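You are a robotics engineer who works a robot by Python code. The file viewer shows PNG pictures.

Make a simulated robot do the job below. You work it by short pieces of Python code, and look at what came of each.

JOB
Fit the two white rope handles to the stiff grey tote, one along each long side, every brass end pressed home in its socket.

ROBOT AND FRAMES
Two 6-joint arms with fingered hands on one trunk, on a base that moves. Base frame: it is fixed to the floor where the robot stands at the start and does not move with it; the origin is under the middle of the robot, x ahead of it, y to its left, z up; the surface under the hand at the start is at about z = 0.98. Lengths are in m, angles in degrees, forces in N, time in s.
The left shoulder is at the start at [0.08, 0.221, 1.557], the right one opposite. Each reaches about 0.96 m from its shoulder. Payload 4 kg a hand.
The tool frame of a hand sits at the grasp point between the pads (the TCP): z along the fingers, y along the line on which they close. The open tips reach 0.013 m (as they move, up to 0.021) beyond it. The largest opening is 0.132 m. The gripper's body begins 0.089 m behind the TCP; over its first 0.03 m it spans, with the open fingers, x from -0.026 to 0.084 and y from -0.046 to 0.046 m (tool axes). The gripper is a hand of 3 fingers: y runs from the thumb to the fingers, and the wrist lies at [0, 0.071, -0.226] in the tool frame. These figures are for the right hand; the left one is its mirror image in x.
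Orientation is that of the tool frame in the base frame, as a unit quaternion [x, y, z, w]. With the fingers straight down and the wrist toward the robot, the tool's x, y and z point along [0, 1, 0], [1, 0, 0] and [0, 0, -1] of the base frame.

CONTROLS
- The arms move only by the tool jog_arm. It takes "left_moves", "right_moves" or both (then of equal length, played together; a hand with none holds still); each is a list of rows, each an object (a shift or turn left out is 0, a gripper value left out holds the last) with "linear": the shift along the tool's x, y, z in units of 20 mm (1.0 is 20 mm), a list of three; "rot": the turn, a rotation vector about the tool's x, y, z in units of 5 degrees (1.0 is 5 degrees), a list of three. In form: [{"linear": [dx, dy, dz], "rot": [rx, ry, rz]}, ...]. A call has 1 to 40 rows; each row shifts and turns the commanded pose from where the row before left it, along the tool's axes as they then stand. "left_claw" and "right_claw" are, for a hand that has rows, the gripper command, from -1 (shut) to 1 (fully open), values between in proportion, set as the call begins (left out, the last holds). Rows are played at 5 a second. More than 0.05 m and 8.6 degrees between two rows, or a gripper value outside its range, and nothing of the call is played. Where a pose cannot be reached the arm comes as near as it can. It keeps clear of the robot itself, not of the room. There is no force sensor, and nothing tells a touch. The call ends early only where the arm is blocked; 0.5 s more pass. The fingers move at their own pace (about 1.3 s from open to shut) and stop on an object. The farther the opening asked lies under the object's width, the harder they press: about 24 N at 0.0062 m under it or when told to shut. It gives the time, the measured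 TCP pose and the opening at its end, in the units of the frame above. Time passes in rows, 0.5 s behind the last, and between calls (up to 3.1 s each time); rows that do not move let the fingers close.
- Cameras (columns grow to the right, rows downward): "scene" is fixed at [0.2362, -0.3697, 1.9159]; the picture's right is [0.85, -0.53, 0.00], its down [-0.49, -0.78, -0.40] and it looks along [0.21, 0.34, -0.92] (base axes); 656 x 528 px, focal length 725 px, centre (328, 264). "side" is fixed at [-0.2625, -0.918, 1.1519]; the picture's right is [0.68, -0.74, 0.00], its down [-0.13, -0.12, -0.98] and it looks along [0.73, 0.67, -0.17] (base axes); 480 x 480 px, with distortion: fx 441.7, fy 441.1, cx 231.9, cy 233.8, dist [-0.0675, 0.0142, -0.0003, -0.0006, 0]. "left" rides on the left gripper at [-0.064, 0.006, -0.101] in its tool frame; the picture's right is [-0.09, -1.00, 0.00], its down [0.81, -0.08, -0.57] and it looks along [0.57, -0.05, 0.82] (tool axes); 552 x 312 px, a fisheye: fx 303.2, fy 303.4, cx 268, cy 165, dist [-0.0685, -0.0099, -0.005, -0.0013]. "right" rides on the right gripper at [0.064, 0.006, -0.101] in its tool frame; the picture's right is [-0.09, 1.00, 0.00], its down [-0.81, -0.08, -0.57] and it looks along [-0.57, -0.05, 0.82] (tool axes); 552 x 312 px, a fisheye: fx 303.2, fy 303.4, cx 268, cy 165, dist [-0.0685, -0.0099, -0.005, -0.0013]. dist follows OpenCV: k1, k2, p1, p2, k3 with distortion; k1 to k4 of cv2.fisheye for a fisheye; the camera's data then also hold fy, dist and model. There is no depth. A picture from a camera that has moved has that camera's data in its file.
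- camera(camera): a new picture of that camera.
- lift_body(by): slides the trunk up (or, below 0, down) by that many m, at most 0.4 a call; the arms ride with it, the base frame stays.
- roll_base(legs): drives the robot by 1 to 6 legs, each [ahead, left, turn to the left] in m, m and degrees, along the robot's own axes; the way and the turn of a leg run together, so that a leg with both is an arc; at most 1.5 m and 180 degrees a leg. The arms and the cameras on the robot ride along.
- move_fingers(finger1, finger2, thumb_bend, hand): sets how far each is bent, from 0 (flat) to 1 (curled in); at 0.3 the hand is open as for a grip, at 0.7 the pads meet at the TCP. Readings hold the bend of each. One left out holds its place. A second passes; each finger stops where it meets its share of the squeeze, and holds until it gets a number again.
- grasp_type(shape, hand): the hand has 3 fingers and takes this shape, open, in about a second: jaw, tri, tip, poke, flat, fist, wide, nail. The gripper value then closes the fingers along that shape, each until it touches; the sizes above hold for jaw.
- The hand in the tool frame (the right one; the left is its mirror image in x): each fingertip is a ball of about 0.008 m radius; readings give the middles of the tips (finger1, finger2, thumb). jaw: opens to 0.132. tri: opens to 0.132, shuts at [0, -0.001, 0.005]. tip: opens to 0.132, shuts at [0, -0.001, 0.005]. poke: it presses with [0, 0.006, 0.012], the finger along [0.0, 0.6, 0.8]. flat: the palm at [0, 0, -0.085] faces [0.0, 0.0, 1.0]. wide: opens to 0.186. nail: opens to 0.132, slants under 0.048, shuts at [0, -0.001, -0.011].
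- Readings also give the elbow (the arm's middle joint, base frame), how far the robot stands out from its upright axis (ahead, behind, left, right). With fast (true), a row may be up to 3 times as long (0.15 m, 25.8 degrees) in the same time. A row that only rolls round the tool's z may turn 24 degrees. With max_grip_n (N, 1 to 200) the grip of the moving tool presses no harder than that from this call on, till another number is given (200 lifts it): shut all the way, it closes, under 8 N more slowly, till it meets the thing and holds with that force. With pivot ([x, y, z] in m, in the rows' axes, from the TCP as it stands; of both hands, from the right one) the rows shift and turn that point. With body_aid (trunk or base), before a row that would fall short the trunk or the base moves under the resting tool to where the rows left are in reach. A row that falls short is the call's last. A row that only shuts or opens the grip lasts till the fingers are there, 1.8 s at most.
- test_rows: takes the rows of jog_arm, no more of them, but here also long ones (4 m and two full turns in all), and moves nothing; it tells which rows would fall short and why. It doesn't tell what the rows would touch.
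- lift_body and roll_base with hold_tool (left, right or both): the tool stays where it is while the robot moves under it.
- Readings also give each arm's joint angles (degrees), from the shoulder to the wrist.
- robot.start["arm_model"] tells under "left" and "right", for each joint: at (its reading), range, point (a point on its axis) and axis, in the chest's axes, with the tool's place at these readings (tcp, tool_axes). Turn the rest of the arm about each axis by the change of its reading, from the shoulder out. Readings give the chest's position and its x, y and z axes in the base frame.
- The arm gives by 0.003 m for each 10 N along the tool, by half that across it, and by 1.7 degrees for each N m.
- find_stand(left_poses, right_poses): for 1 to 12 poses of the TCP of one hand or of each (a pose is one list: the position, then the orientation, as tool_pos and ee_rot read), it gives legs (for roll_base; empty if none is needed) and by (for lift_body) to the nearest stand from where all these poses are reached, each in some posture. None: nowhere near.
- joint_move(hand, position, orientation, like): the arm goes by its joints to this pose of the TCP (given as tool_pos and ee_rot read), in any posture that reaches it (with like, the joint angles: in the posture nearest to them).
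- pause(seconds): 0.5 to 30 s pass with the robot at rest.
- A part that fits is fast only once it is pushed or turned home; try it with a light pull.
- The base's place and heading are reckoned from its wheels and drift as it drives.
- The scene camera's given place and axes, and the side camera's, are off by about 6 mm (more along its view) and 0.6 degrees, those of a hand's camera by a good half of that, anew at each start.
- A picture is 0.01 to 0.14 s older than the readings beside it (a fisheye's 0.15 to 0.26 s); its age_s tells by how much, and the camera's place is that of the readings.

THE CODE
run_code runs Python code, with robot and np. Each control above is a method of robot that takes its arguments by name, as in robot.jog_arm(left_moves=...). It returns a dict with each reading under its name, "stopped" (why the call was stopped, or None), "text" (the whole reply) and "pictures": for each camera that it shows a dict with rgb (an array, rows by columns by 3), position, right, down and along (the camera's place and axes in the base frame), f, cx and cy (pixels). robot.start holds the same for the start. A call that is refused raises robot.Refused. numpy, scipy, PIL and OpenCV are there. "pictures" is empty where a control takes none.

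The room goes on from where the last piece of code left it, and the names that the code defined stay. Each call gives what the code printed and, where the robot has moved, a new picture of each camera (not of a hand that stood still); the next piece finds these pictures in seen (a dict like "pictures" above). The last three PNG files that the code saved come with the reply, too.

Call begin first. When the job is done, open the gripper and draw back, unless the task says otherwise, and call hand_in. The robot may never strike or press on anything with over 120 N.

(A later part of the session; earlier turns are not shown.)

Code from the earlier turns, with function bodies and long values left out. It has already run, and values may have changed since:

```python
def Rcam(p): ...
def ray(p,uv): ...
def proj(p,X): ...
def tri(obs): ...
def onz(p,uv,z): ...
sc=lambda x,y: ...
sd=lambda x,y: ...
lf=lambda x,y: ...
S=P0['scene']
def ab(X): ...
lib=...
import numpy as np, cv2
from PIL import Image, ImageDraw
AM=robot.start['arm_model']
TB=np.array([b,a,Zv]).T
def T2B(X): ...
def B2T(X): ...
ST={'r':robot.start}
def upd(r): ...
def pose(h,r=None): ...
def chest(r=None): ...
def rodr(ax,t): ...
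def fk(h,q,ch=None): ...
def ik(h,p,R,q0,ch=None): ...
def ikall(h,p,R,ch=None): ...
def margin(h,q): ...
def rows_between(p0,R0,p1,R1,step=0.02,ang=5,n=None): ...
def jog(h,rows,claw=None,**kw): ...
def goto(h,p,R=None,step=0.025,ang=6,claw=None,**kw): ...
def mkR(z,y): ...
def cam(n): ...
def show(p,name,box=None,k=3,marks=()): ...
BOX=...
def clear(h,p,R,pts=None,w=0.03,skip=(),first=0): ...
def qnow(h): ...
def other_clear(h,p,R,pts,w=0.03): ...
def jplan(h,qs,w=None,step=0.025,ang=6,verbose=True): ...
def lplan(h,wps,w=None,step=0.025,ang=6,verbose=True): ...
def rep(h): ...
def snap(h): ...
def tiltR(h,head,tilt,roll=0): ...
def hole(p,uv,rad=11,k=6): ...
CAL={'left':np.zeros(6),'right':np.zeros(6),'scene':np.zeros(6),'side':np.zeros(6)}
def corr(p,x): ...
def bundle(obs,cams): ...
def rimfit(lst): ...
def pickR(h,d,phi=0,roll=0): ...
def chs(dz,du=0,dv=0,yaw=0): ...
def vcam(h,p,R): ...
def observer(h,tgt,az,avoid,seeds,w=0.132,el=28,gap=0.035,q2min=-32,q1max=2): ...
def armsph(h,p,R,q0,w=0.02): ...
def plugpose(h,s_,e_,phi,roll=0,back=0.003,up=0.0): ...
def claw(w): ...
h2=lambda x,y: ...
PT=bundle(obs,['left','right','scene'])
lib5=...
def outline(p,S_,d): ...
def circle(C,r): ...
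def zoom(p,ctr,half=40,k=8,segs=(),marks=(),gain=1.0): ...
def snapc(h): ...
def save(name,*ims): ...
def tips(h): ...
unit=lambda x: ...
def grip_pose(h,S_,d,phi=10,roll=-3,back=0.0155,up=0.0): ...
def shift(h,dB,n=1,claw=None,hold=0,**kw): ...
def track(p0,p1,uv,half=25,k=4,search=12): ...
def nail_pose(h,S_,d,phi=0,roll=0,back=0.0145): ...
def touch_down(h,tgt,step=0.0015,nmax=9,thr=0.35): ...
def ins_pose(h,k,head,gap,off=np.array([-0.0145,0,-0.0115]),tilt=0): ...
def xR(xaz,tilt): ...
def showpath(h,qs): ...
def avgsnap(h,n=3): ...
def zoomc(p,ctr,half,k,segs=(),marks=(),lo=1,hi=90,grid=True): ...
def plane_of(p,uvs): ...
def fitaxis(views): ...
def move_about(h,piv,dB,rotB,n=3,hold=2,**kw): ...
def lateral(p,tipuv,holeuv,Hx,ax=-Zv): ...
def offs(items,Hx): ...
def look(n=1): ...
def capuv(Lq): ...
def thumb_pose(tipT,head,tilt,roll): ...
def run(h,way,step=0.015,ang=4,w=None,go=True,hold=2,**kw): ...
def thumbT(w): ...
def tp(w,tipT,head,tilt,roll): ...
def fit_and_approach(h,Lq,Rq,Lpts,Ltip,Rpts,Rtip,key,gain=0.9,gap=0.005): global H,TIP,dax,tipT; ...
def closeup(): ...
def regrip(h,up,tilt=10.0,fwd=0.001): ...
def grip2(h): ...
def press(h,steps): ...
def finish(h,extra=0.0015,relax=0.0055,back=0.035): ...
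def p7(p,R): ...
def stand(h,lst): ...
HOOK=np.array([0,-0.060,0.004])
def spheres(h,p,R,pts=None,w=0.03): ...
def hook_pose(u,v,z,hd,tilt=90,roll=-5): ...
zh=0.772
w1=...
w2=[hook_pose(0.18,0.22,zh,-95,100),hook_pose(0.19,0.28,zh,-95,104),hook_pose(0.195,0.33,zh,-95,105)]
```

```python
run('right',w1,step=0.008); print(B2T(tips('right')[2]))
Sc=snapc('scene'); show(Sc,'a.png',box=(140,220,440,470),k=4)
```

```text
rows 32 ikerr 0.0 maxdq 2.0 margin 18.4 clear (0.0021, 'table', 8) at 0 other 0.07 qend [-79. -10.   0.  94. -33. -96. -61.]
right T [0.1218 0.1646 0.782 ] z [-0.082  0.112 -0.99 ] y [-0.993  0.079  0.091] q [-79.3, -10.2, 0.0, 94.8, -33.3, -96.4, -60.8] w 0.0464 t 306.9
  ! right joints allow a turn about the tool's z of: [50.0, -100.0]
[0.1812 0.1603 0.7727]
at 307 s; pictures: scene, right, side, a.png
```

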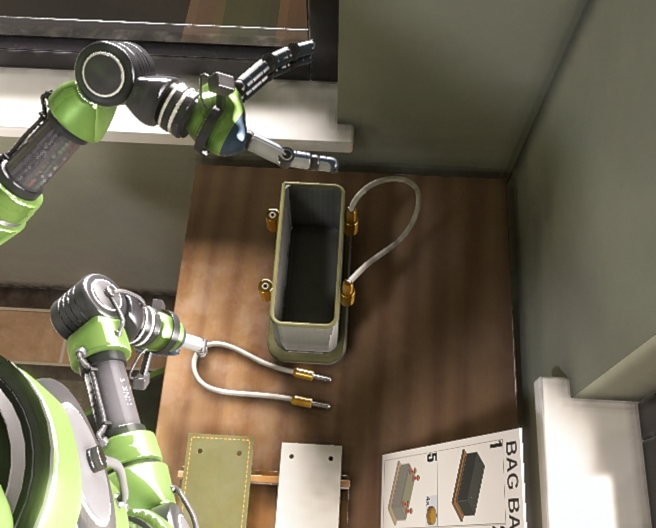

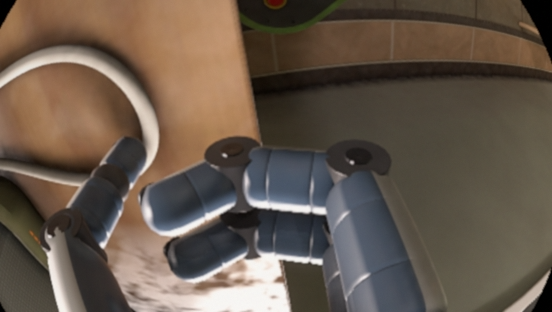

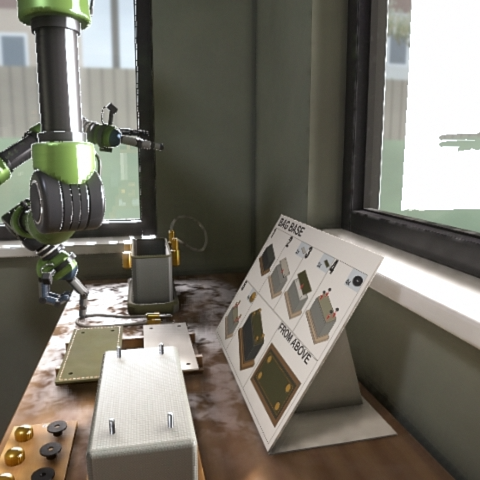

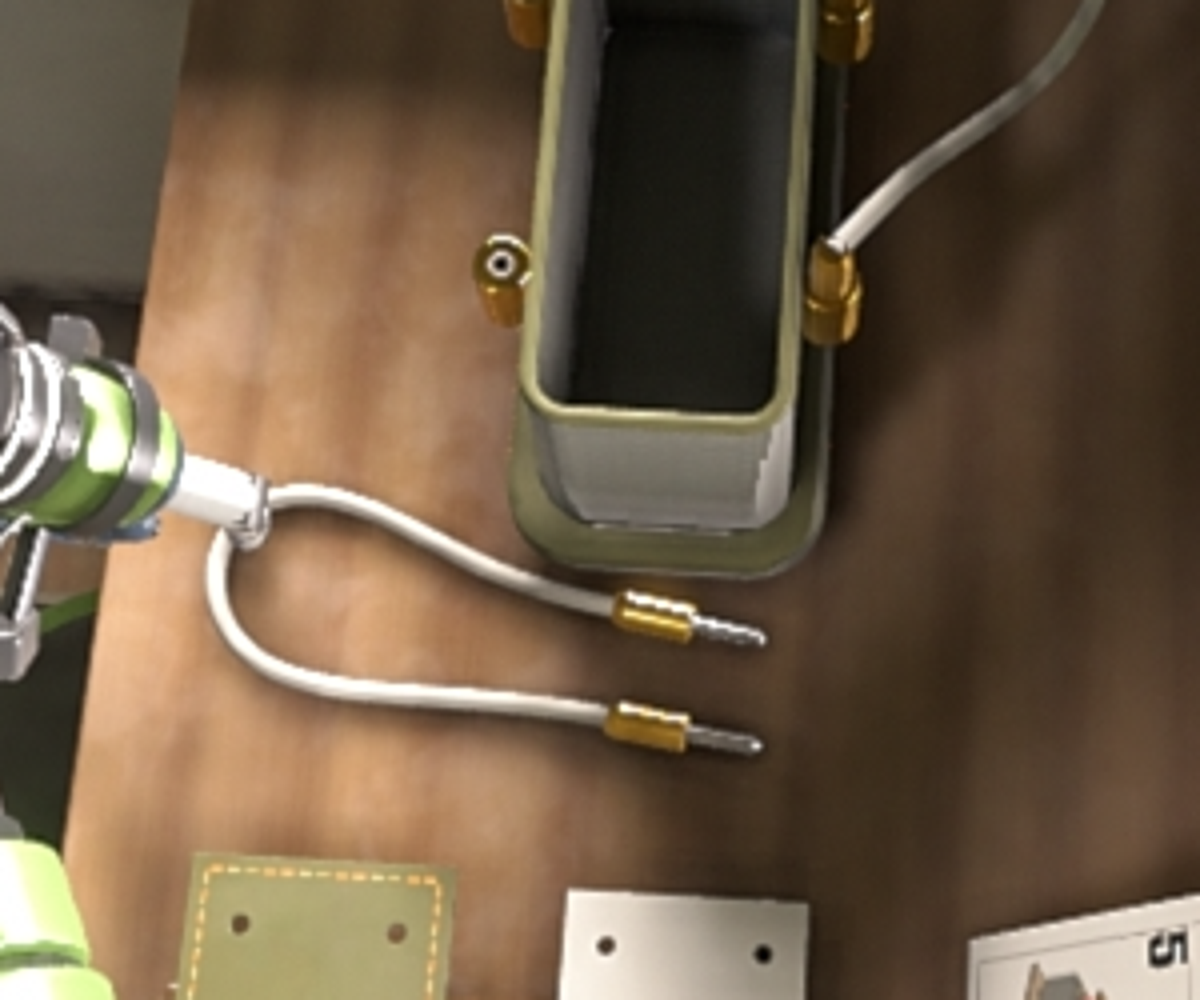

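```python
S0=corr(S,CAL['scene']); Sc=avgsnap('scene',2); Rq=snapc('right')
def tote_shift(Sa,Sb):
    out=[]
    for k in ('R1','R2'):
        uv=proj(S0,PT0[k]); sh,mx=track(Sa,Sb,uv,half=6,k=6,search=10); out.append((B2T(onz(S0,uv+sh,0.911)-PT0[k])[:2]*1000).round(1))
    return out
PT0={k:v.copy() for k,v in PT.items()}
print('tote shift mm',tote_shift(S0,Sc))
for uv in ((245,40),(253,100),(257,130),(288,300)): print('edge',B2T(onz(Rq,uv,0.761)))
z4=lambda x,y:(140+x/4-.5,220+y/4-.5)
for k,uv,z in (('ball rear',(617,607),.769),('ball tip',(765,638),.769),('root rear',(609,716),.769),('root tip',(762,746),.769),('apex',(215,575),.766),('tray corner',(535,560),.77),('tray end',(650,574),.77),('tray side',(511,480),.775),('green',(330,860),.78)): print(k,B2T(onz(Sc,z4(*uv),z)))
```

```text
tote shift mm [array([-5.5,  1.6]), array([-1.9,  1.6])]
edge [0.1168 0.1275 0.761 ]
edge [0.119  0.1557 0.761 ]
edge [0.1203 0.1718 0.761 ]
edge [0.1294 0.3728 0.761 ]
ball rear [0.3335 0.1296 0.769 ]
ball tip [0.3938 0.1177 0.769 ]
root rear [0.3318 0.085  0.769 ]
root tip [0.3932 0.0739 0.769 ]
apex [0.1683 0.1413 0.766 ]
tray corner [0.2993 0.1485 0.77  ]
tray end [0.3465 0.1434 0.77  ]
tray side [0.2883 0.1809 0.775 ]
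green [0.2261 0.0243 0.78  ]
at 307 s; pictures: none, as the robot has not moved
```

```python
import inspect
print(lib5)
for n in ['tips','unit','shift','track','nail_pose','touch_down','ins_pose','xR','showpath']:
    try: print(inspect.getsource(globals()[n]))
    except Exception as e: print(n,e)
Sc=avgsnap('scene',2); Rq=snapc('right'); Lq=snapc('left')
print(tote_shift(S0,Sc)); rep('right'); rep('left')
save('a.png',Sc['rgb']); save('b.png',Rq['rgb'],Lq['rgb'])
```

```text
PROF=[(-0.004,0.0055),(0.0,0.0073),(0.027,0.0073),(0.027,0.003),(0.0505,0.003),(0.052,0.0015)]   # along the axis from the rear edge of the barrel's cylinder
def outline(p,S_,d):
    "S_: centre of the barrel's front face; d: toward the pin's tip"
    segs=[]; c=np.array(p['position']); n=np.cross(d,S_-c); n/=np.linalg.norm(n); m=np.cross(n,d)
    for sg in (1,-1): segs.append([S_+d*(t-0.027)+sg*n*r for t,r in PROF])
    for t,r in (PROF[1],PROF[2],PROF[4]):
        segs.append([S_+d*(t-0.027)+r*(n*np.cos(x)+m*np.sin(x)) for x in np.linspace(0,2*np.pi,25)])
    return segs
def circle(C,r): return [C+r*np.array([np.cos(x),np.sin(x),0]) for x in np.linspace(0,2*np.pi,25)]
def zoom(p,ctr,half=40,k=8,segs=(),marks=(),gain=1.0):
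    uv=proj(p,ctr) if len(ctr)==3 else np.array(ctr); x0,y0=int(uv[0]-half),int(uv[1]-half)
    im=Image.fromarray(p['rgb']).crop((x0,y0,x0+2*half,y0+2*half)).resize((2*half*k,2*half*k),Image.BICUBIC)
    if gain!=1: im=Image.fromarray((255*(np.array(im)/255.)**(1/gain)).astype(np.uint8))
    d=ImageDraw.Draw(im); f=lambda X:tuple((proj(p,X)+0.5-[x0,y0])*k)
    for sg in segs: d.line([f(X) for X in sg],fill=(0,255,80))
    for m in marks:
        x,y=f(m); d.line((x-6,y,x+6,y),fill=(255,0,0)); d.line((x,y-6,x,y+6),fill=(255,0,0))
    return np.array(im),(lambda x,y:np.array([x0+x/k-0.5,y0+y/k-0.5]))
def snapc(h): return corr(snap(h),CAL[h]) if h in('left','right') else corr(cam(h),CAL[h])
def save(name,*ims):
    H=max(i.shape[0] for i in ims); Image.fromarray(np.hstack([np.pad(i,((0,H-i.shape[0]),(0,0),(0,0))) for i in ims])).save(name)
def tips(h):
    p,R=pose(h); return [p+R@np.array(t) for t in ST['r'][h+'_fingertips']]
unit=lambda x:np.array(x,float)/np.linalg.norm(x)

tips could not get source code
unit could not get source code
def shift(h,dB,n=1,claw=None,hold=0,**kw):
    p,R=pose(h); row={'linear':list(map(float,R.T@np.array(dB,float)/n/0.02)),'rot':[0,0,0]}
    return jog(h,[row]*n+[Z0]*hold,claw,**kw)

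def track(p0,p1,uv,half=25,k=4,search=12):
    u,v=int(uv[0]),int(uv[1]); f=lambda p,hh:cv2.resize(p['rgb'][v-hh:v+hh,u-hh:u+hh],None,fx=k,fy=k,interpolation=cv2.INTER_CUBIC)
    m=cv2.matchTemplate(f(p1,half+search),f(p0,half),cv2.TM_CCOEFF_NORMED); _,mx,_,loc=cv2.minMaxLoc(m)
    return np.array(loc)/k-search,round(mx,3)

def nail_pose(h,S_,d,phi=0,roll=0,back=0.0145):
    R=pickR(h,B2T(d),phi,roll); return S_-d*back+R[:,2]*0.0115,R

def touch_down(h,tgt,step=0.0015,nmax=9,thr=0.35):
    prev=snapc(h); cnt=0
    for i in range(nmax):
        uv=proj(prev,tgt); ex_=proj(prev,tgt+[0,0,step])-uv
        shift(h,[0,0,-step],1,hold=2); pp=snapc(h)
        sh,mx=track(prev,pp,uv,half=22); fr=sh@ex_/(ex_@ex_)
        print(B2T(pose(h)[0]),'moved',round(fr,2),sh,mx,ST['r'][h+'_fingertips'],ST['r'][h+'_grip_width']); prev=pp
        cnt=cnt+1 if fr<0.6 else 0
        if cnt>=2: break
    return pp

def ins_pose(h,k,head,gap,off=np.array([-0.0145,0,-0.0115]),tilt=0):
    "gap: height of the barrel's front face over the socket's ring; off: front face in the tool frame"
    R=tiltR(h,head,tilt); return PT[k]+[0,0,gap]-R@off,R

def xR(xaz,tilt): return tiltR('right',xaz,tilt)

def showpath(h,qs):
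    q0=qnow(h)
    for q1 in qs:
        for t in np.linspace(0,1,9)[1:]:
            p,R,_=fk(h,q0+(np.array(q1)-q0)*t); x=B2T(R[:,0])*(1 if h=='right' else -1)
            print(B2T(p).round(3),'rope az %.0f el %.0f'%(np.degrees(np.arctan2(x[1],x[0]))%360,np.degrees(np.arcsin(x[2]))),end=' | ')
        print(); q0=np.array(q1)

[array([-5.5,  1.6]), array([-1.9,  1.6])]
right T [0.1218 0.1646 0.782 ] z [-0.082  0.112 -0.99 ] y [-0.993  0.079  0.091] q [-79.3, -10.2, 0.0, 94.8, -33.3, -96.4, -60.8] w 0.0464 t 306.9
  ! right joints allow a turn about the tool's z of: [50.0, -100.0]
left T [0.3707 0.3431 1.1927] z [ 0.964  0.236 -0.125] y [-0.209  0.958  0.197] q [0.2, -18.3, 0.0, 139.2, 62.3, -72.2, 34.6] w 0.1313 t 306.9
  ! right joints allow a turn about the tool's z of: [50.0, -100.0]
at 307 s; pictures: a.png, b.png
```

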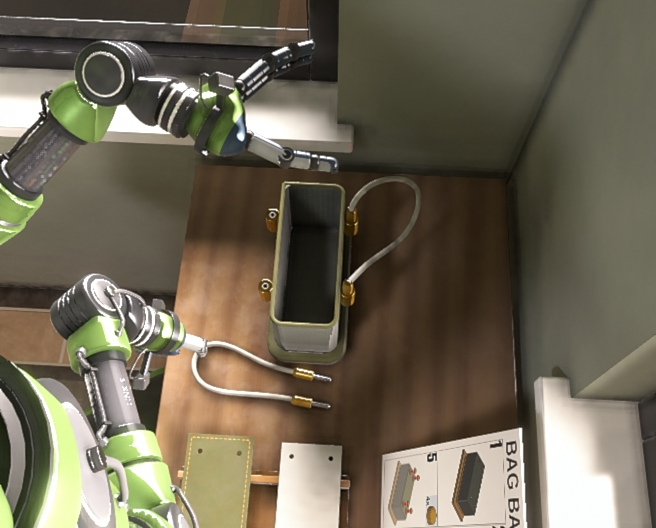

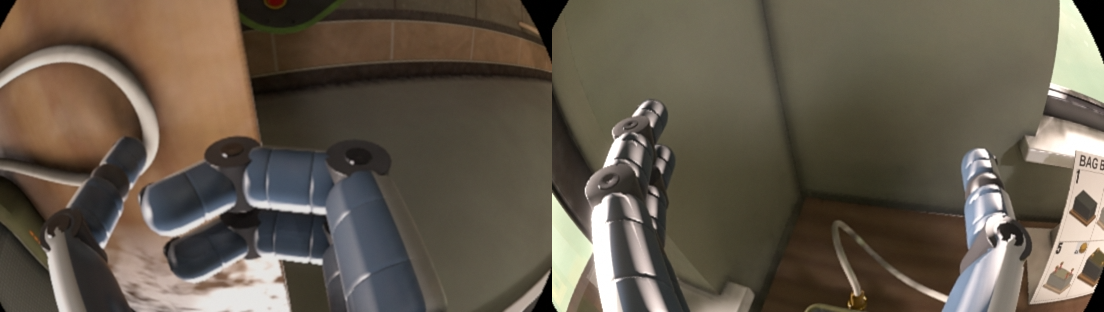

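```python
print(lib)
def topview(p,z=0.769,u0=0.08,u1=0.52,v0=-0.02,v1=0.5,res=0.0006):
    us=np.arange(u0,u1,res); vs=np.arange(v1,v0,-res)
    U,Vv=np.meshgrid(us,vs); X=np.stack([U,Vv,np.full_like(U,z)],-1)@TB.T
    c=(X-np.array(p['position']))@Rcam(p)
    x=p['f']*c[...,0]/c[...,2]+p['cx']; y=p['f']*c[...,1]/c[...,2]+p['cy']
    im=cv2.remap(p['rgb'],x.astype(np.float32),y.astype(np.float32),cv2.INTER_CUBIC)
    im=Image.fromarray(im); d=ImageDraw.Draw(im)
    for uu in np.arange(0.1,u1,0.05):
        xx=(uu-u0)/res; d.line((xx,0,xx,8),fill=(255,255,0)); d.text((xx+2,8),'%.2f'%uu,fill=(255,255,0))
        for vv in np.arange(0.0,v1,0.05):
            yy=(v1-vv)/res; d.line((xx-2,yy,xx+2,yy),fill=(0,255,255)); d.line((xx,yy-2,xx,yy+2),fill=(0,255,255))
    for vv in np.arange(0.0,v1,0.05):
        yy=(v1-vv)/res; d.text((2,yy-5),'%.2f'%vv,fill=(255,255,0))
    return np.array(im),(lambda x,y:np.array([u0+x*res,v1-y*res]))
tv,tvf=topview(Sc); save('a.png',tv)
```

```text
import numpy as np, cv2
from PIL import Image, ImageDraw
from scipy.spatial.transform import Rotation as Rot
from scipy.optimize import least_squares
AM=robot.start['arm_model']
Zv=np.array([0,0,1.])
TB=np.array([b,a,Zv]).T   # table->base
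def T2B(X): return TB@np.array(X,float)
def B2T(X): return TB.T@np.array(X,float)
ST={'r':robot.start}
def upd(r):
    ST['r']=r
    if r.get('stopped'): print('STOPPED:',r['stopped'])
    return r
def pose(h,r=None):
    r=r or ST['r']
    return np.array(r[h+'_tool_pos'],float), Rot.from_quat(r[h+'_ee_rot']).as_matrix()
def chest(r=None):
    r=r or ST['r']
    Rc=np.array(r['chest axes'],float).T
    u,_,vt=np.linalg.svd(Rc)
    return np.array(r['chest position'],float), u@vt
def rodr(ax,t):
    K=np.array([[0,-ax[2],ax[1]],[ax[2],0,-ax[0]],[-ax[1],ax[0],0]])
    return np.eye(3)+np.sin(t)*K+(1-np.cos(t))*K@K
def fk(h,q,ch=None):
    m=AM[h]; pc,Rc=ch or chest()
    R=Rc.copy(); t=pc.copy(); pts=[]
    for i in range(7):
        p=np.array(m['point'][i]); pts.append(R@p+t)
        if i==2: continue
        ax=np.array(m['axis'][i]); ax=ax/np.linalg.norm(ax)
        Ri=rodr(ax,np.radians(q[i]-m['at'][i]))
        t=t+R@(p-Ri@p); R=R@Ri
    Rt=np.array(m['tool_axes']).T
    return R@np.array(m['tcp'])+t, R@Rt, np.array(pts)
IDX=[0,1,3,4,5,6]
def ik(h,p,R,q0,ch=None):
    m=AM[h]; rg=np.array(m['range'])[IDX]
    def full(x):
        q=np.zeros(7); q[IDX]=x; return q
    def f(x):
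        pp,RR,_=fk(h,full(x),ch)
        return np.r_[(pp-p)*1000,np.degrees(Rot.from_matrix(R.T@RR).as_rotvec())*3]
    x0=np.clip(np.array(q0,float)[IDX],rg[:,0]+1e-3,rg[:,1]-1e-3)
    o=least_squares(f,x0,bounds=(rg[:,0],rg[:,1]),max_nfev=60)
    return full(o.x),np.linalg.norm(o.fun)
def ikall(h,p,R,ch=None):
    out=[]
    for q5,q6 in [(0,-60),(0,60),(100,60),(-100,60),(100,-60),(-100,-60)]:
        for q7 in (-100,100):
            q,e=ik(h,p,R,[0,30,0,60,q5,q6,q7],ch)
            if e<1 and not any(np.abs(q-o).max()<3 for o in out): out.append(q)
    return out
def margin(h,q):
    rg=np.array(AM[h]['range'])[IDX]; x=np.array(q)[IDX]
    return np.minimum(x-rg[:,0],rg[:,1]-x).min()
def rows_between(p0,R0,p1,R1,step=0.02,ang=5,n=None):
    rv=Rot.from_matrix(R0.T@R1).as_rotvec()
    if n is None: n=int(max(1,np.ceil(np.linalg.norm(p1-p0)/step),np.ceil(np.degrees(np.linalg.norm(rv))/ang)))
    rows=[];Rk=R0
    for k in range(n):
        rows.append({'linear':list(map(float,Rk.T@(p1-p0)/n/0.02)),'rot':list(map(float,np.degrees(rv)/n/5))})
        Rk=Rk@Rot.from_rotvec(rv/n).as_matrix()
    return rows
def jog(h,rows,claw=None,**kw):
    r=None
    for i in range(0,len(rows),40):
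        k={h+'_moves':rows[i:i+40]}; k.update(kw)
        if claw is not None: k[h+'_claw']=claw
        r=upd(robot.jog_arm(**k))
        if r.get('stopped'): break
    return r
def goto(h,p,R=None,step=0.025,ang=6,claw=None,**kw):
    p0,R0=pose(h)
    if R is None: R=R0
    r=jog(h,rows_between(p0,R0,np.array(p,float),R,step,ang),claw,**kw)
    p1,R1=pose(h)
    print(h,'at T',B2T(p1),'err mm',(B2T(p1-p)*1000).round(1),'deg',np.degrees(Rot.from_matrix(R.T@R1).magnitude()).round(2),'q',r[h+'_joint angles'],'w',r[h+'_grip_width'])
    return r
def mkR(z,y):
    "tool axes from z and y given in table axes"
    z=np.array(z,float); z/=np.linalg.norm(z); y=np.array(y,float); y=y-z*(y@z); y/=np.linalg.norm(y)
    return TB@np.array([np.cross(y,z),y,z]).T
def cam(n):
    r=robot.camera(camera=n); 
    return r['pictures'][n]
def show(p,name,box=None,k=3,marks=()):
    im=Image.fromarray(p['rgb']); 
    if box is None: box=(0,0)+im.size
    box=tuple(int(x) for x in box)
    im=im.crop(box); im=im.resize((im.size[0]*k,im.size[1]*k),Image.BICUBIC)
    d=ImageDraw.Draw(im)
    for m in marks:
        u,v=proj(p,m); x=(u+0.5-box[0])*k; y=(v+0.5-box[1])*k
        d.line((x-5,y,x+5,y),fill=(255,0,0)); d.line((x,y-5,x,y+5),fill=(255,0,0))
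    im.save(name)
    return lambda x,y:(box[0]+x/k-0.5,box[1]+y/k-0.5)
at 307 s; pictures: a.png
```

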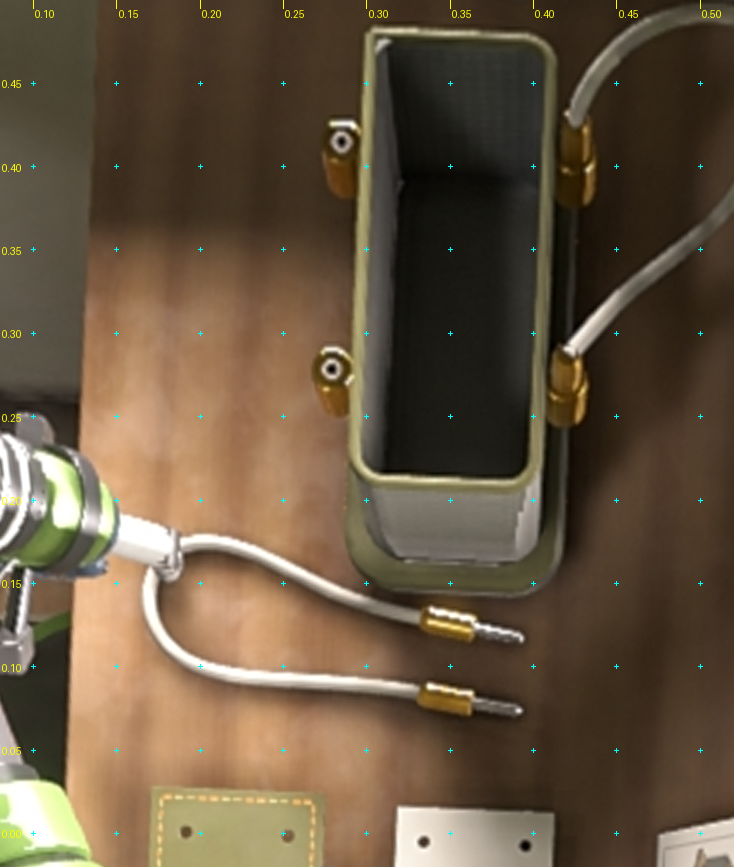

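```python
def hk(): 
    p,R=pose('right'); return B2T(p+R@HOOK).round(4)
print(hk())
way=[hook_pose(0.175,0.135,zh,-95,96),hook_pose(0.16,0.115,zh,-95,96),hook_pose(0.138,0.10,zh,-95,97)]
ok=run('right',way,step=0.008,ang=3,go=False)
if ok:
    run('right',way,step=0.008,ang=3); print(hk())
    Sc=avgsnap('scene',2); print(tote_shift(S0,Sc)); tv,tvf=topview(Sc); save('a.png',tv)
```

```text
[0.1811 0.1603 0.7726]
rows 12 ikerr 0.0 maxdq 1.5 margin 13.4 clear (0.003, 'table', 8) at 3 other 0.065 qend [ -92.  -15.    0.   99.  -31. -102.  -49.]
rows 12 ikerr 0.0 maxdq 1.5 margin 13.4 clear (0.003, 'table', 8) at 3 other 0.065 qend [ -92.  -15.    0.   99.  -31. -102.  -49.]
right T [0.0778 0.1031 0.7826] z [-0.079  0.128 -0.989] y [-0.993  0.077  0.09 ] q [-93.2, -15.4, 0.0, 99.0, -30.4, -102.2, -48.0] w 0.0464 t 309.8
  ! right joints allow a turn about the tool's z of: [50.0, -100.0]
[0.1371 0.099  0.7733]
[array([-5.8,  1.6]), array([-1.9,  1.6])]
at 310 s; pictures: scene, right, side, a.png
```

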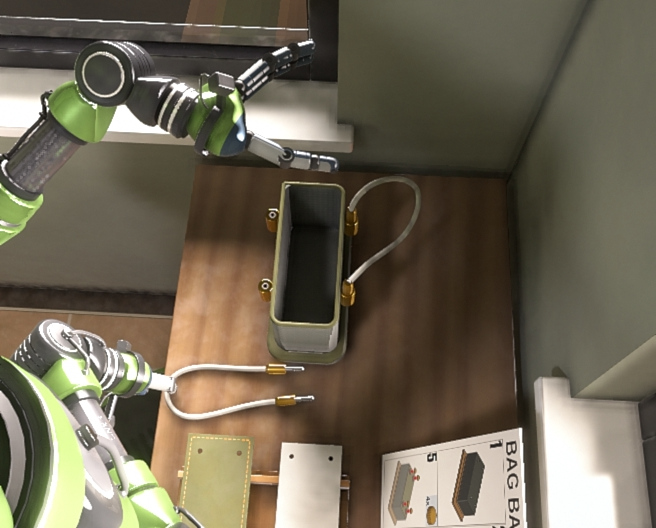

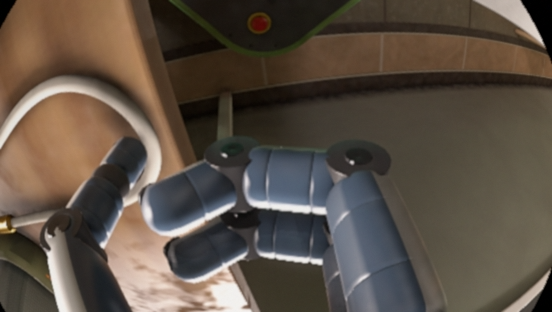

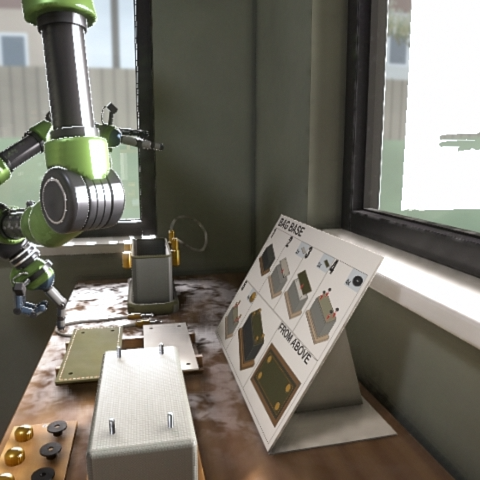

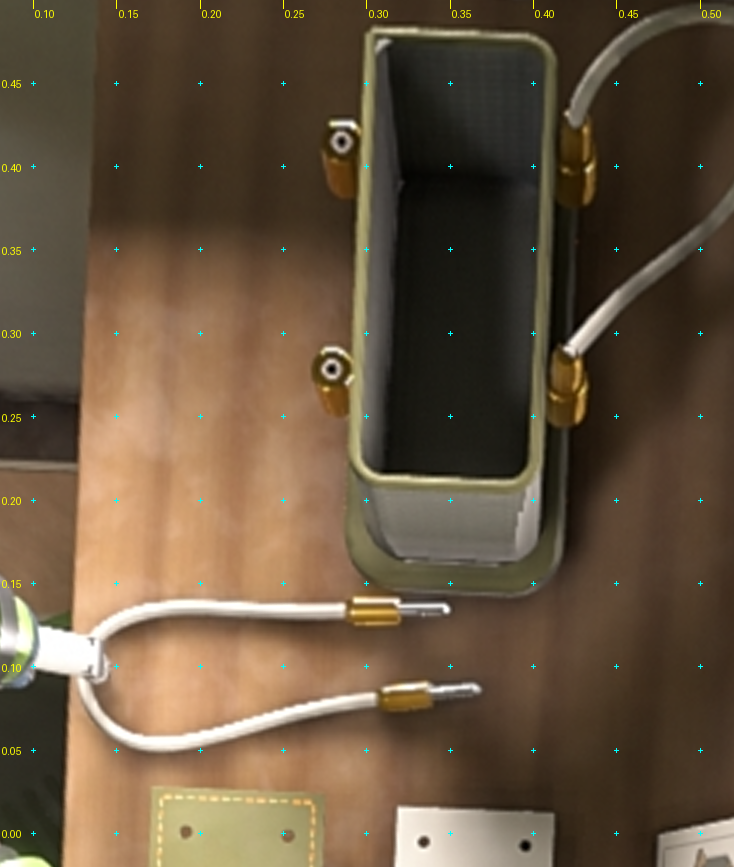

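```python
def dragto(pts):
    way=[hook_pose(u,v,zh,hd,tl) for u,v,hd,tl in pts]
    if run('right',way,step=0.008,ang=3):
        print(hk()); Sc=avgsnap('scene',2); print(tote_shift(S0,Sc)); return topview(Sc)[0]
t1=dragto([(0.134,0.125,-95,97),(0.134,0.15,-95,98)])
t2=dragto([(0.136,0.18,-95,99)])
save('a.png',t1,t2)
```

```text
rows 8 ikerr 0.0 maxdq 1.4 margin 13.4 clear (0.003, 'table', 8) at 3 other 0.042 qend [-88.  -9.   0.  93. -32. -99. -52.]
right T [0.0743 0.1543 0.7806] z [-0.071  0.149 -0.986] y [-0.994  0.077  0.083] q [-89.1, -9.1, 0.0, 93.1, -32.4, -99.9, -51.1] w 0.0462 t 312.2
  ! right joints allow a turn about the tool's z of: [230.0, -100.0]
[0.1337 0.1502 0.7717]
[array([-5.5,  1.6]), array([-1.9,  1.6])]
rows 4 ikerr 0.0 maxdq 1.6 margin 16.1 clear (0.0027, 'table', 8) at 0 other 0.037 qend [-85.  -6.   0.  90. -33. -97. -54.]
right T [0.0771 0.1837 0.7808] z [-0.074  0.161 -0.984] y [-0.994  0.069  0.086] q [-86.3, -5.9, 0.0, 90.0, -33.5, -97.7, -53.4] w 0.0462 t 313.6
  ! right joints allow a turn about the tool's z of: [240.0, -110.0]
[0.1365 0.1802 0.7717]
[array([-5.5,  1.6]), array([-1.9,  1.6])]
at 314 s; pictures: scene, right, side, a.png
```

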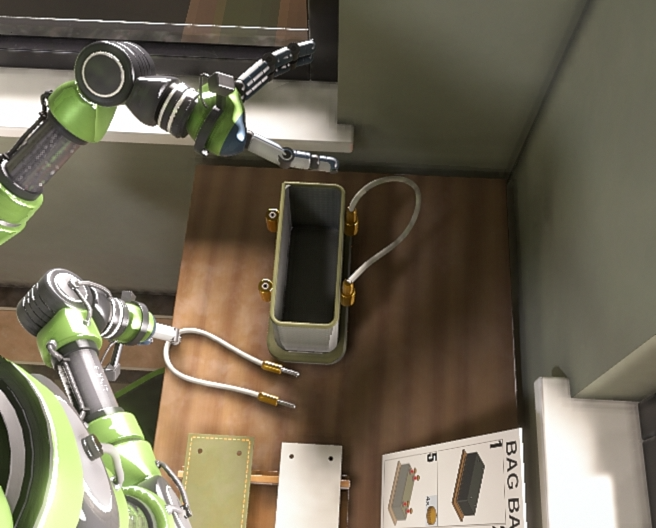

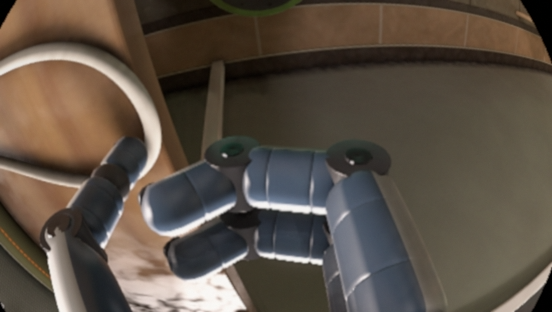

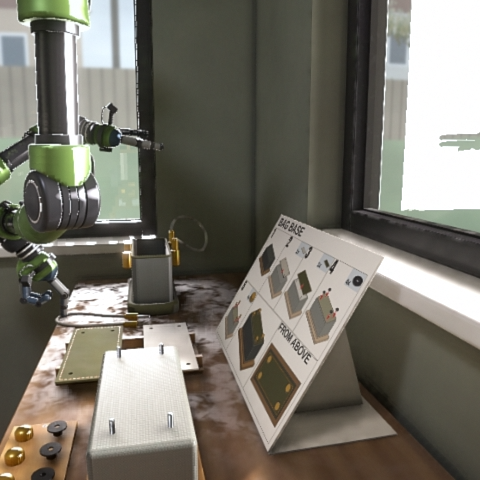

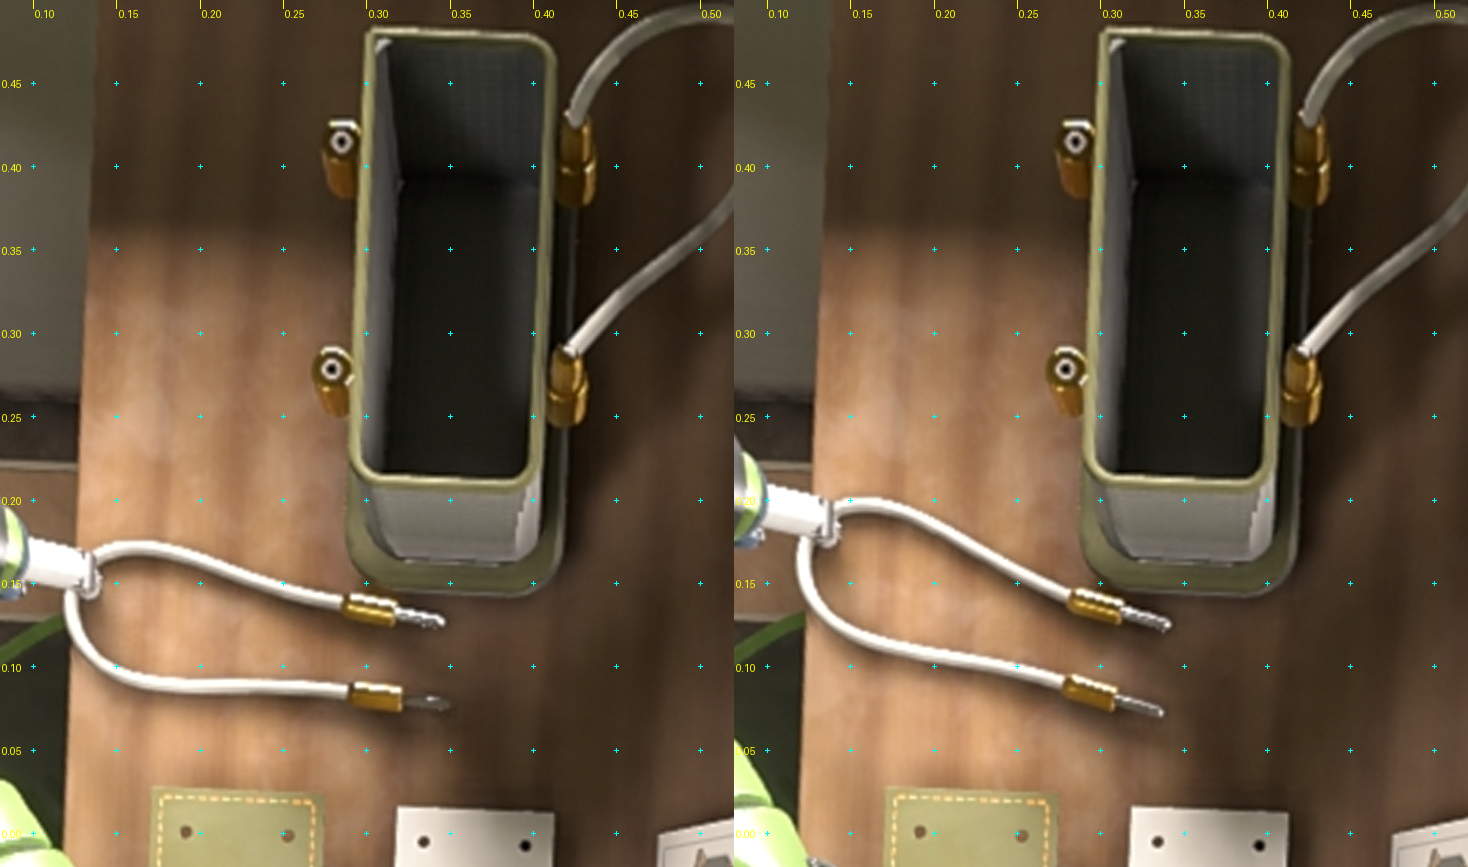

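```python
way=[hook_pose(u,v,zh,hd,tl) for u,v,hd,tl in [(0.139,0.21,-95,100),(0.143,0.24,-95,101),(0.155,0.29,-95,103),(0.17,0.34,-95,105)]]
run('right',way,step=0.008,ang=3,go=False)
print(B2T(fk('right',qnow('right'))[2].T).T.round(3)); print(B2T(fk('left',qnow('left'))[2].T).T.round(3))
t1=dragto([(0.139,0.21,-95,100)])
t2=dragto([(0.142,0.235,-95,101)])
save('a.png',t1,t2)
```

```text
rows 22 ikerr 0.0 maxdq 1.5 margin 18.3 clear (0.0028, 'table', 8) at 0 other 0.03 qend [-74.  12.   0.  68. -38. -83. -58.]
[[ 0.183 -0.141  1.562]
 [ 0.183 -0.141  1.459]
 [ 0.189 -0.151  1.347]
 [ 0.184 -0.142  1.082]
 [ 0.132 -0.051  1.033]
 [ 0.018  0.15   1.008]
 [ 0.059  0.156  0.952]]
[[-0.06   0.228  1.562]
 [-0.059  0.228  1.458]
 [-0.089  0.209  1.351]
 [-0.127  0.183  1.09 ]
 [-0.032  0.245  1.114]
 [ 0.134  0.355  1.234]
 [ 0.195  0.325  1.218]]
rows 4 ikerr 0.0 maxdq 1.5 margin 18.3 clear (0.0028, 'table', 8) at 0 other 0.033 qend [-83.  -3.   0.  87. -34. -95. -55.]
right T [0.0798 0.2133 0.7821] z [-0.071  0.181 -0.981] y [-0.994  0.074  0.085] q [-83.9, -2.7, 0.0, 86.7, -34.3, -95.7, -54.4] w 0.0462 t 314.9
  ! right joints allow a turn about the tool's z of: [240.0, -100.0]
[0.1391 0.2096 0.7731]
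[array([-5.5,  1.6]), array([-1.9,  1.6])]
rows 4 ikerr 0.0 maxdq 1.2 margin 20.1 clear (0.003, 'table', 8) at 3 other 0.03 qend [-81.   0.   0.  84. -35. -93. -56.]
right T [0.0828 0.2389 0.7811] z [-0.072  0.195 -0.978] y [-0.994  0.07   0.087] q [-82.0, 0.2, 0.0, 83.4, -35.1, -93.5, -55.5] w 0.0462 t 316.2
  ! right joints allow a turn about the tool's z of: [240.0, -100.0]
[0.1421 0.2355 0.772 ]
[array([-5.5,  1.6]), array([-1.9,  1.6])]
at 316 s; pictures: scene, right, side, a.png
```

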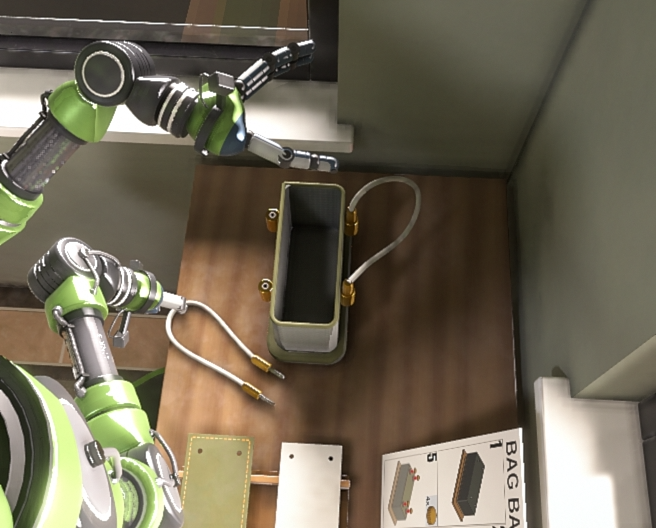

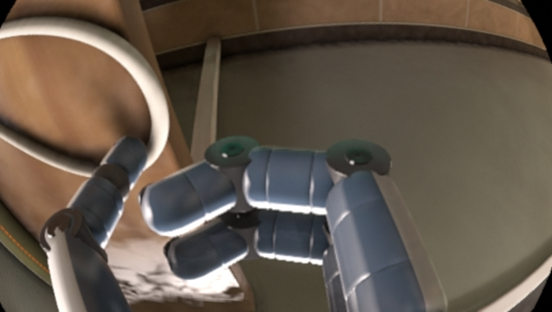

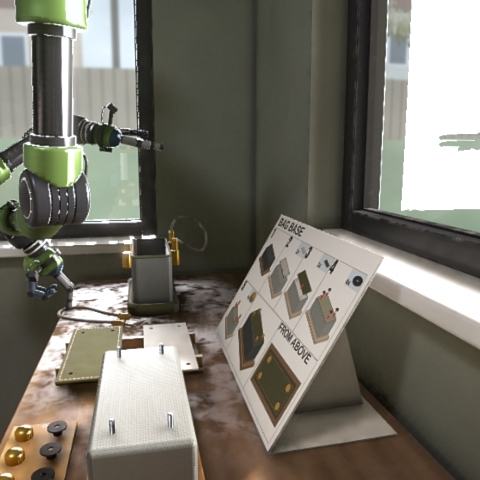

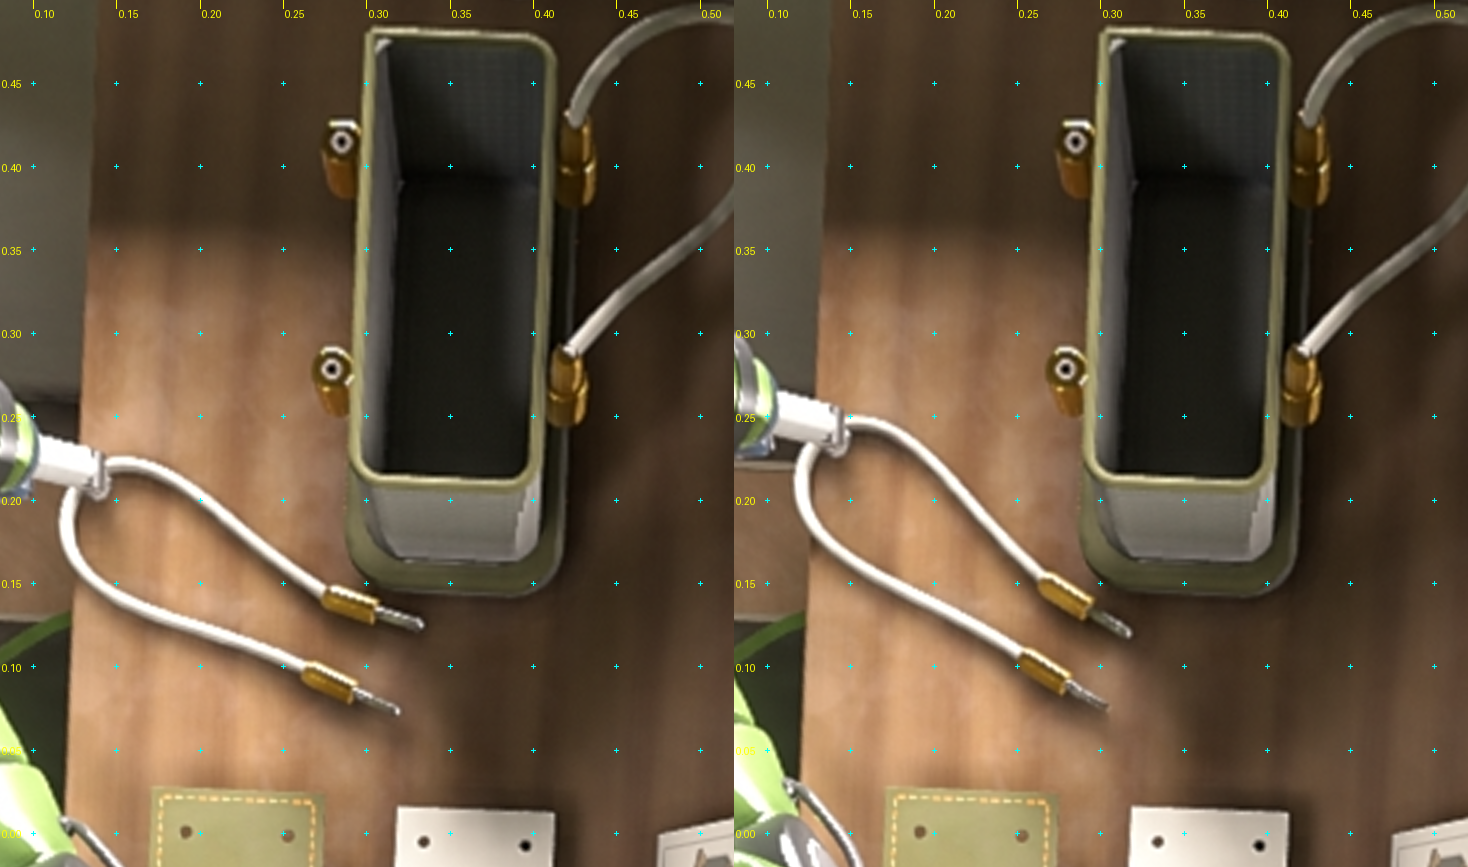

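```python
t1=dragto([(0.148,0.265,-95,102)])
t2=dragto([(0.158,0.295,-95,103)])
save('a.png',t1,t2)
```

```text
rows 4 ikerr 0.0 maxdq 1.4 margin 22.4 clear (0.003, 'table', 8) at 0 other 0.03 qend [-79.   4.   0.  80. -36. -91. -57.]
right T [0.0875 0.2683 0.7805] z [-0.072  0.214 -0.974] y [-0.994  0.066  0.088] q [-79.8, 3.6, 0.0, 79.4, -35.9, -91.1, -56.4] w 0.0462 t 317.5
  ! right joints allow a turn about the tool's z of: [240.0, -100.0]
[0.1468 0.2652 0.7713]
[array([-5.8,  1.6]), array([-1.9,  1.6])]
rows 4 ikerr 0.0 maxdq 1.3 margin 25.2 clear (0.0025, 'table', 8) at 0 other 0.034 qend [-77.   7.   0.  75. -37. -88. -58.]
right T [0.0994 0.2996 0.7816] z [-0.07   0.236 -0.969] y [-0.994  0.07   0.089] q [-77.0, 6.8, 0.0, 75.3, -36.6, -88.0, -57.2] w 0.0462 t 319.0
  ! right joints allow a turn about the tool's z of: [240.0, -90.0]
[0.1587 0.2963 0.7724]
[array([-5.8,  1.6]), array([-1.9,  1.6])]
at 319 s; pictures: scene, right, side, a.png
```

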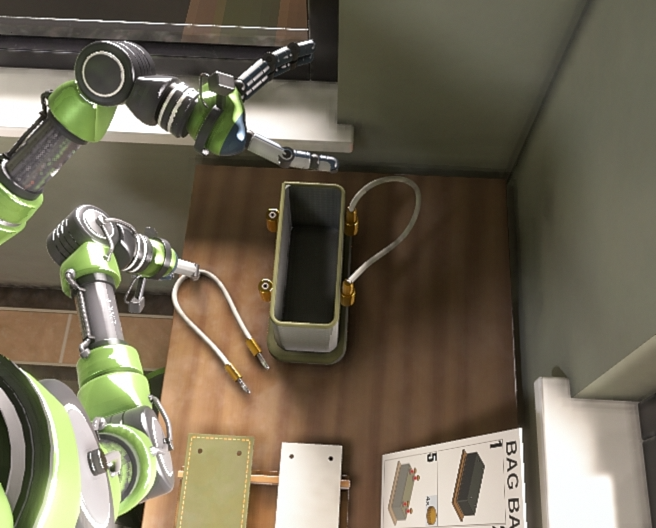

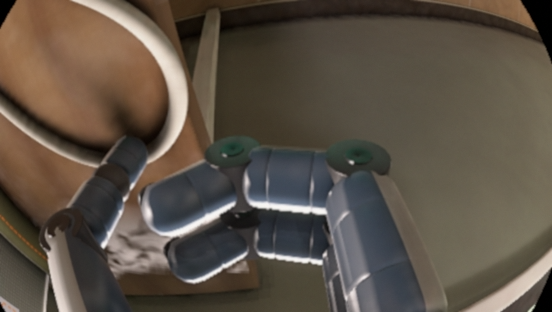

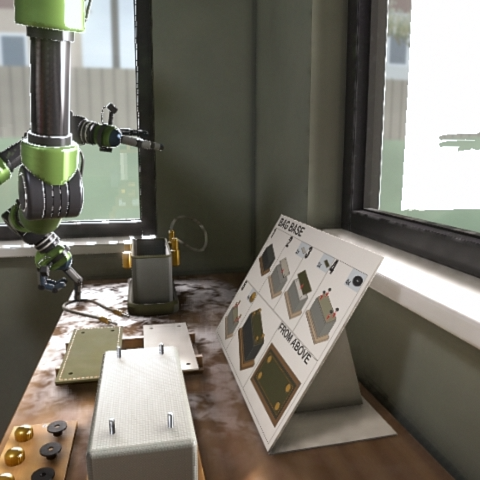

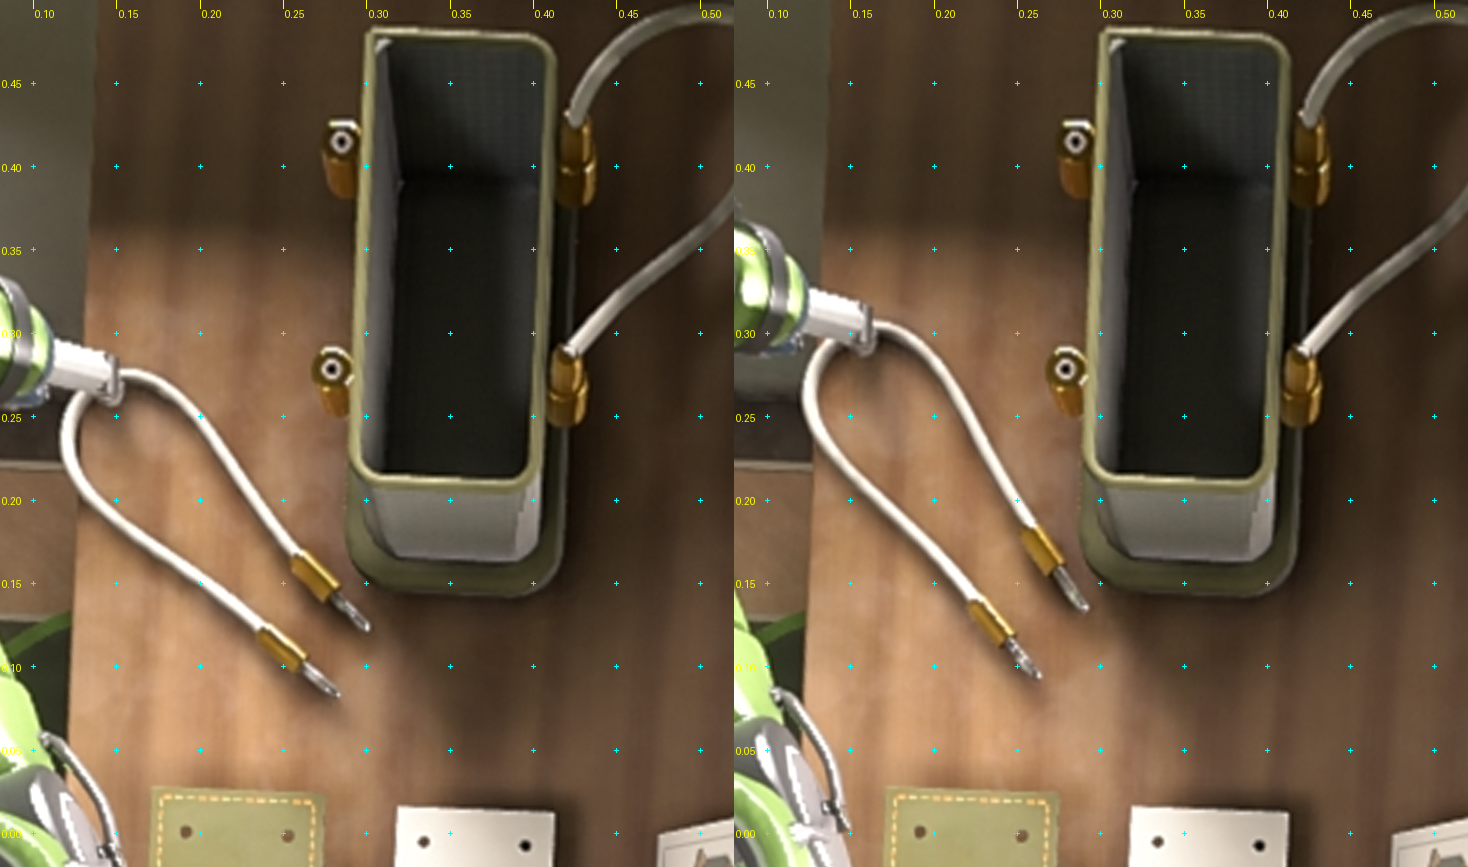

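```python
PT['R1']=PT0['R1']+T2B([-0.0056,0.0016,0]); PT['R2']=PT0['R2']+T2B([-0.0019,0.0016,0])
BOX['tote']=([0.304,0.158,0.75],[0.413,0.403,0.913]); BOX['tray']=([0.288,0.143,0.75],[0.431,0.42,0.79])
for k in ('R1','R2'):
    c=B2T(PT[k]); BOX['s'+k]=([c[0]-0.0095,c[1]-0.0095,0.86],[c[0]+0.0095,c[1]+0.0095,0.91])
print(np.array(AM['left']['range']), chest()[0])
def azd(az): return T2B([np.cos(np.radians(az)),np.sin(np.radians(az)),0])
shp=ST['r']['left_shape']; ST['r']['left_shape']='nail'
for (u,v,az) in [(0.243,0.116,311),(0.225,0.14,298),(0.21,0.17,288),(0.2,0.2,280)]:
    p,R=nail_pose('left',T2B([u,v,0.769]),azd(az))
    for dz in (-0.05,0.0,0.08):
        ch=chest(); ch=(ch[0]+[0,0,dz],ch[1])
        for q in ikall('left',p,R,ch):
            print((u,v,az),dz,q.round(0),'margin %.0f'%margin('left',q),clear('left',p,R,fk('left',q,ch)[2],w=0.026,skip=('table',)))
ST['r']['left_shape']=shp
```

```text
[[-107.  107.]
 [ -66.  124.]
 [   0.    0.]
 [   2.  147.]
 [-164.  164.]
 [-115.  115.]
 [-172.  172.]] [0.0009 0.0015 1.4593]
(0.243, 0.116, 311) -0.05 [ -65.  -15.    0.  102.  -39.  -77. -101.] margin 38 (0.006, 'tray', 10)
(0.243, 0.116, 311) -0.05 [-65. -15.   0. 102. 141.  77.  79.] margin 23 (0.006, 'tray', 10)
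(0.243, 0.116, 311) 0.0 [-65. -13.   0.  92. -41. -71. -96.] margin 42 (0.006, 'tray', 10)
(0.243, 0.116, 311) 0.0 [-65. -13.   0.  92. 139.  71.  84.] margin 25 (0.006, 'tray', 10)
(0.243, 0.116, 311) 0.08 [-65.  -8.   0.  73. -45. -60. -85.] margin 42 (0.006, 'tray', 10)
(0.243, 0.116, 311) 0.08 [-65.  -8.   0.  73. 135.  60.  95.] margin 29 (0.006, 'tray', 10)
(0.225, 0.14, 298) -0.05 [ -61.  -21.    0.  107.  -36.  -65. -115.] margin 40 (0.0116, 'tray', 10)
(0.225, 0.14, 298) -0.05 [-61. -21.   0. 107. 144.  65.  65.] margin 20 (0.0116, 'tray', 10)
(0.225, 0.14, 298) 0.0 [ -61.  -19.    0.   97.  -38.  -59. -110.] margin 46 (0.0116, 'tray', 10)
(0.225, 0.14, 298) 0.0 [-61. -19.   0.  97. 142.  59.  70.] margin 22 (0.0116, 'tray', 10)
(0.225, 0.14, 298) 0.08 [-61. -14.   0.  78. -45. -49. -99.] margin 46 (0.0116, 'tray', 10)
(0.225, 0.14, 298) 0.08 [-61. -14.   0.  78. 135.  49.  81.] margin 29 (0.0116, 'tray', 10)
(0.21, 0.17, 288) -0.05 [ -52.  -26.    0.  110.  -29.  -54. -132.] margin 37 (0.0189, 'tray', 10)
(0.21, 0.17, 288) -0.05 [-52. -26.   0. 110. 151.  54.  48.] margin 13 (0.0189, 'tray', 10)
(0.21, 0.17, 288) 0.0 [ -52.  -24.    0.  100.  -32.  -47. -127.] margin 42 (0.0189, 'tray', 10)
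(0.21, 0.17, 288) 0.0 [-52. -24.   0. 100. 148.  47.  53.] margin 16 (0.0189, 'tray', 10)
(0.21, 0.17, 288) 0.08 [ -52.  -18.    0.   81.  -41.  -37. -115.] margin 48 (0.0189, 'tray', 10)
(0.21, 0.17, 288) 0.08 [-52. -18.   0.  81. 139.  37.  65.] margin 25 (0.0189, 'tray', 10)
(0.2, 0.2, 280) -0.05 [ -42.  -29.    0.  112.  -17.  -46. -154.] margin 18 (0.0244, 'tray', 10)
(0.2, 0.2, 280) -0.05 [-42. -29.   0. 112. 163.  46.  26.] margin 1 (0.0244, 'tray', 10)
(0.2, 0.2, 280) 0.0 [ -42.  -27.    0.  102.  -19.  -38. -150.] margin 22 (0.0244, 'tray', 10)
(0.2, 0.2, 280) 0.0 [-42. -27.   0. 102. 161.  38.  30.] margin 3 (0.0244, 'tray', 10)
(0.2, 0.2, 280) 0.08 [ -42.  -21.    0.   83.  -27.  -27. -141.] margin 31 (0.0244, 'tray', 10)
(0.2, 0.2, 280) 0.08 [-42. -21.   0.  83. 153.  27.  39.] margin 11 (0.0244, 'tray', 10)
at 319 s; pictures: none, as the robot has not moved
```

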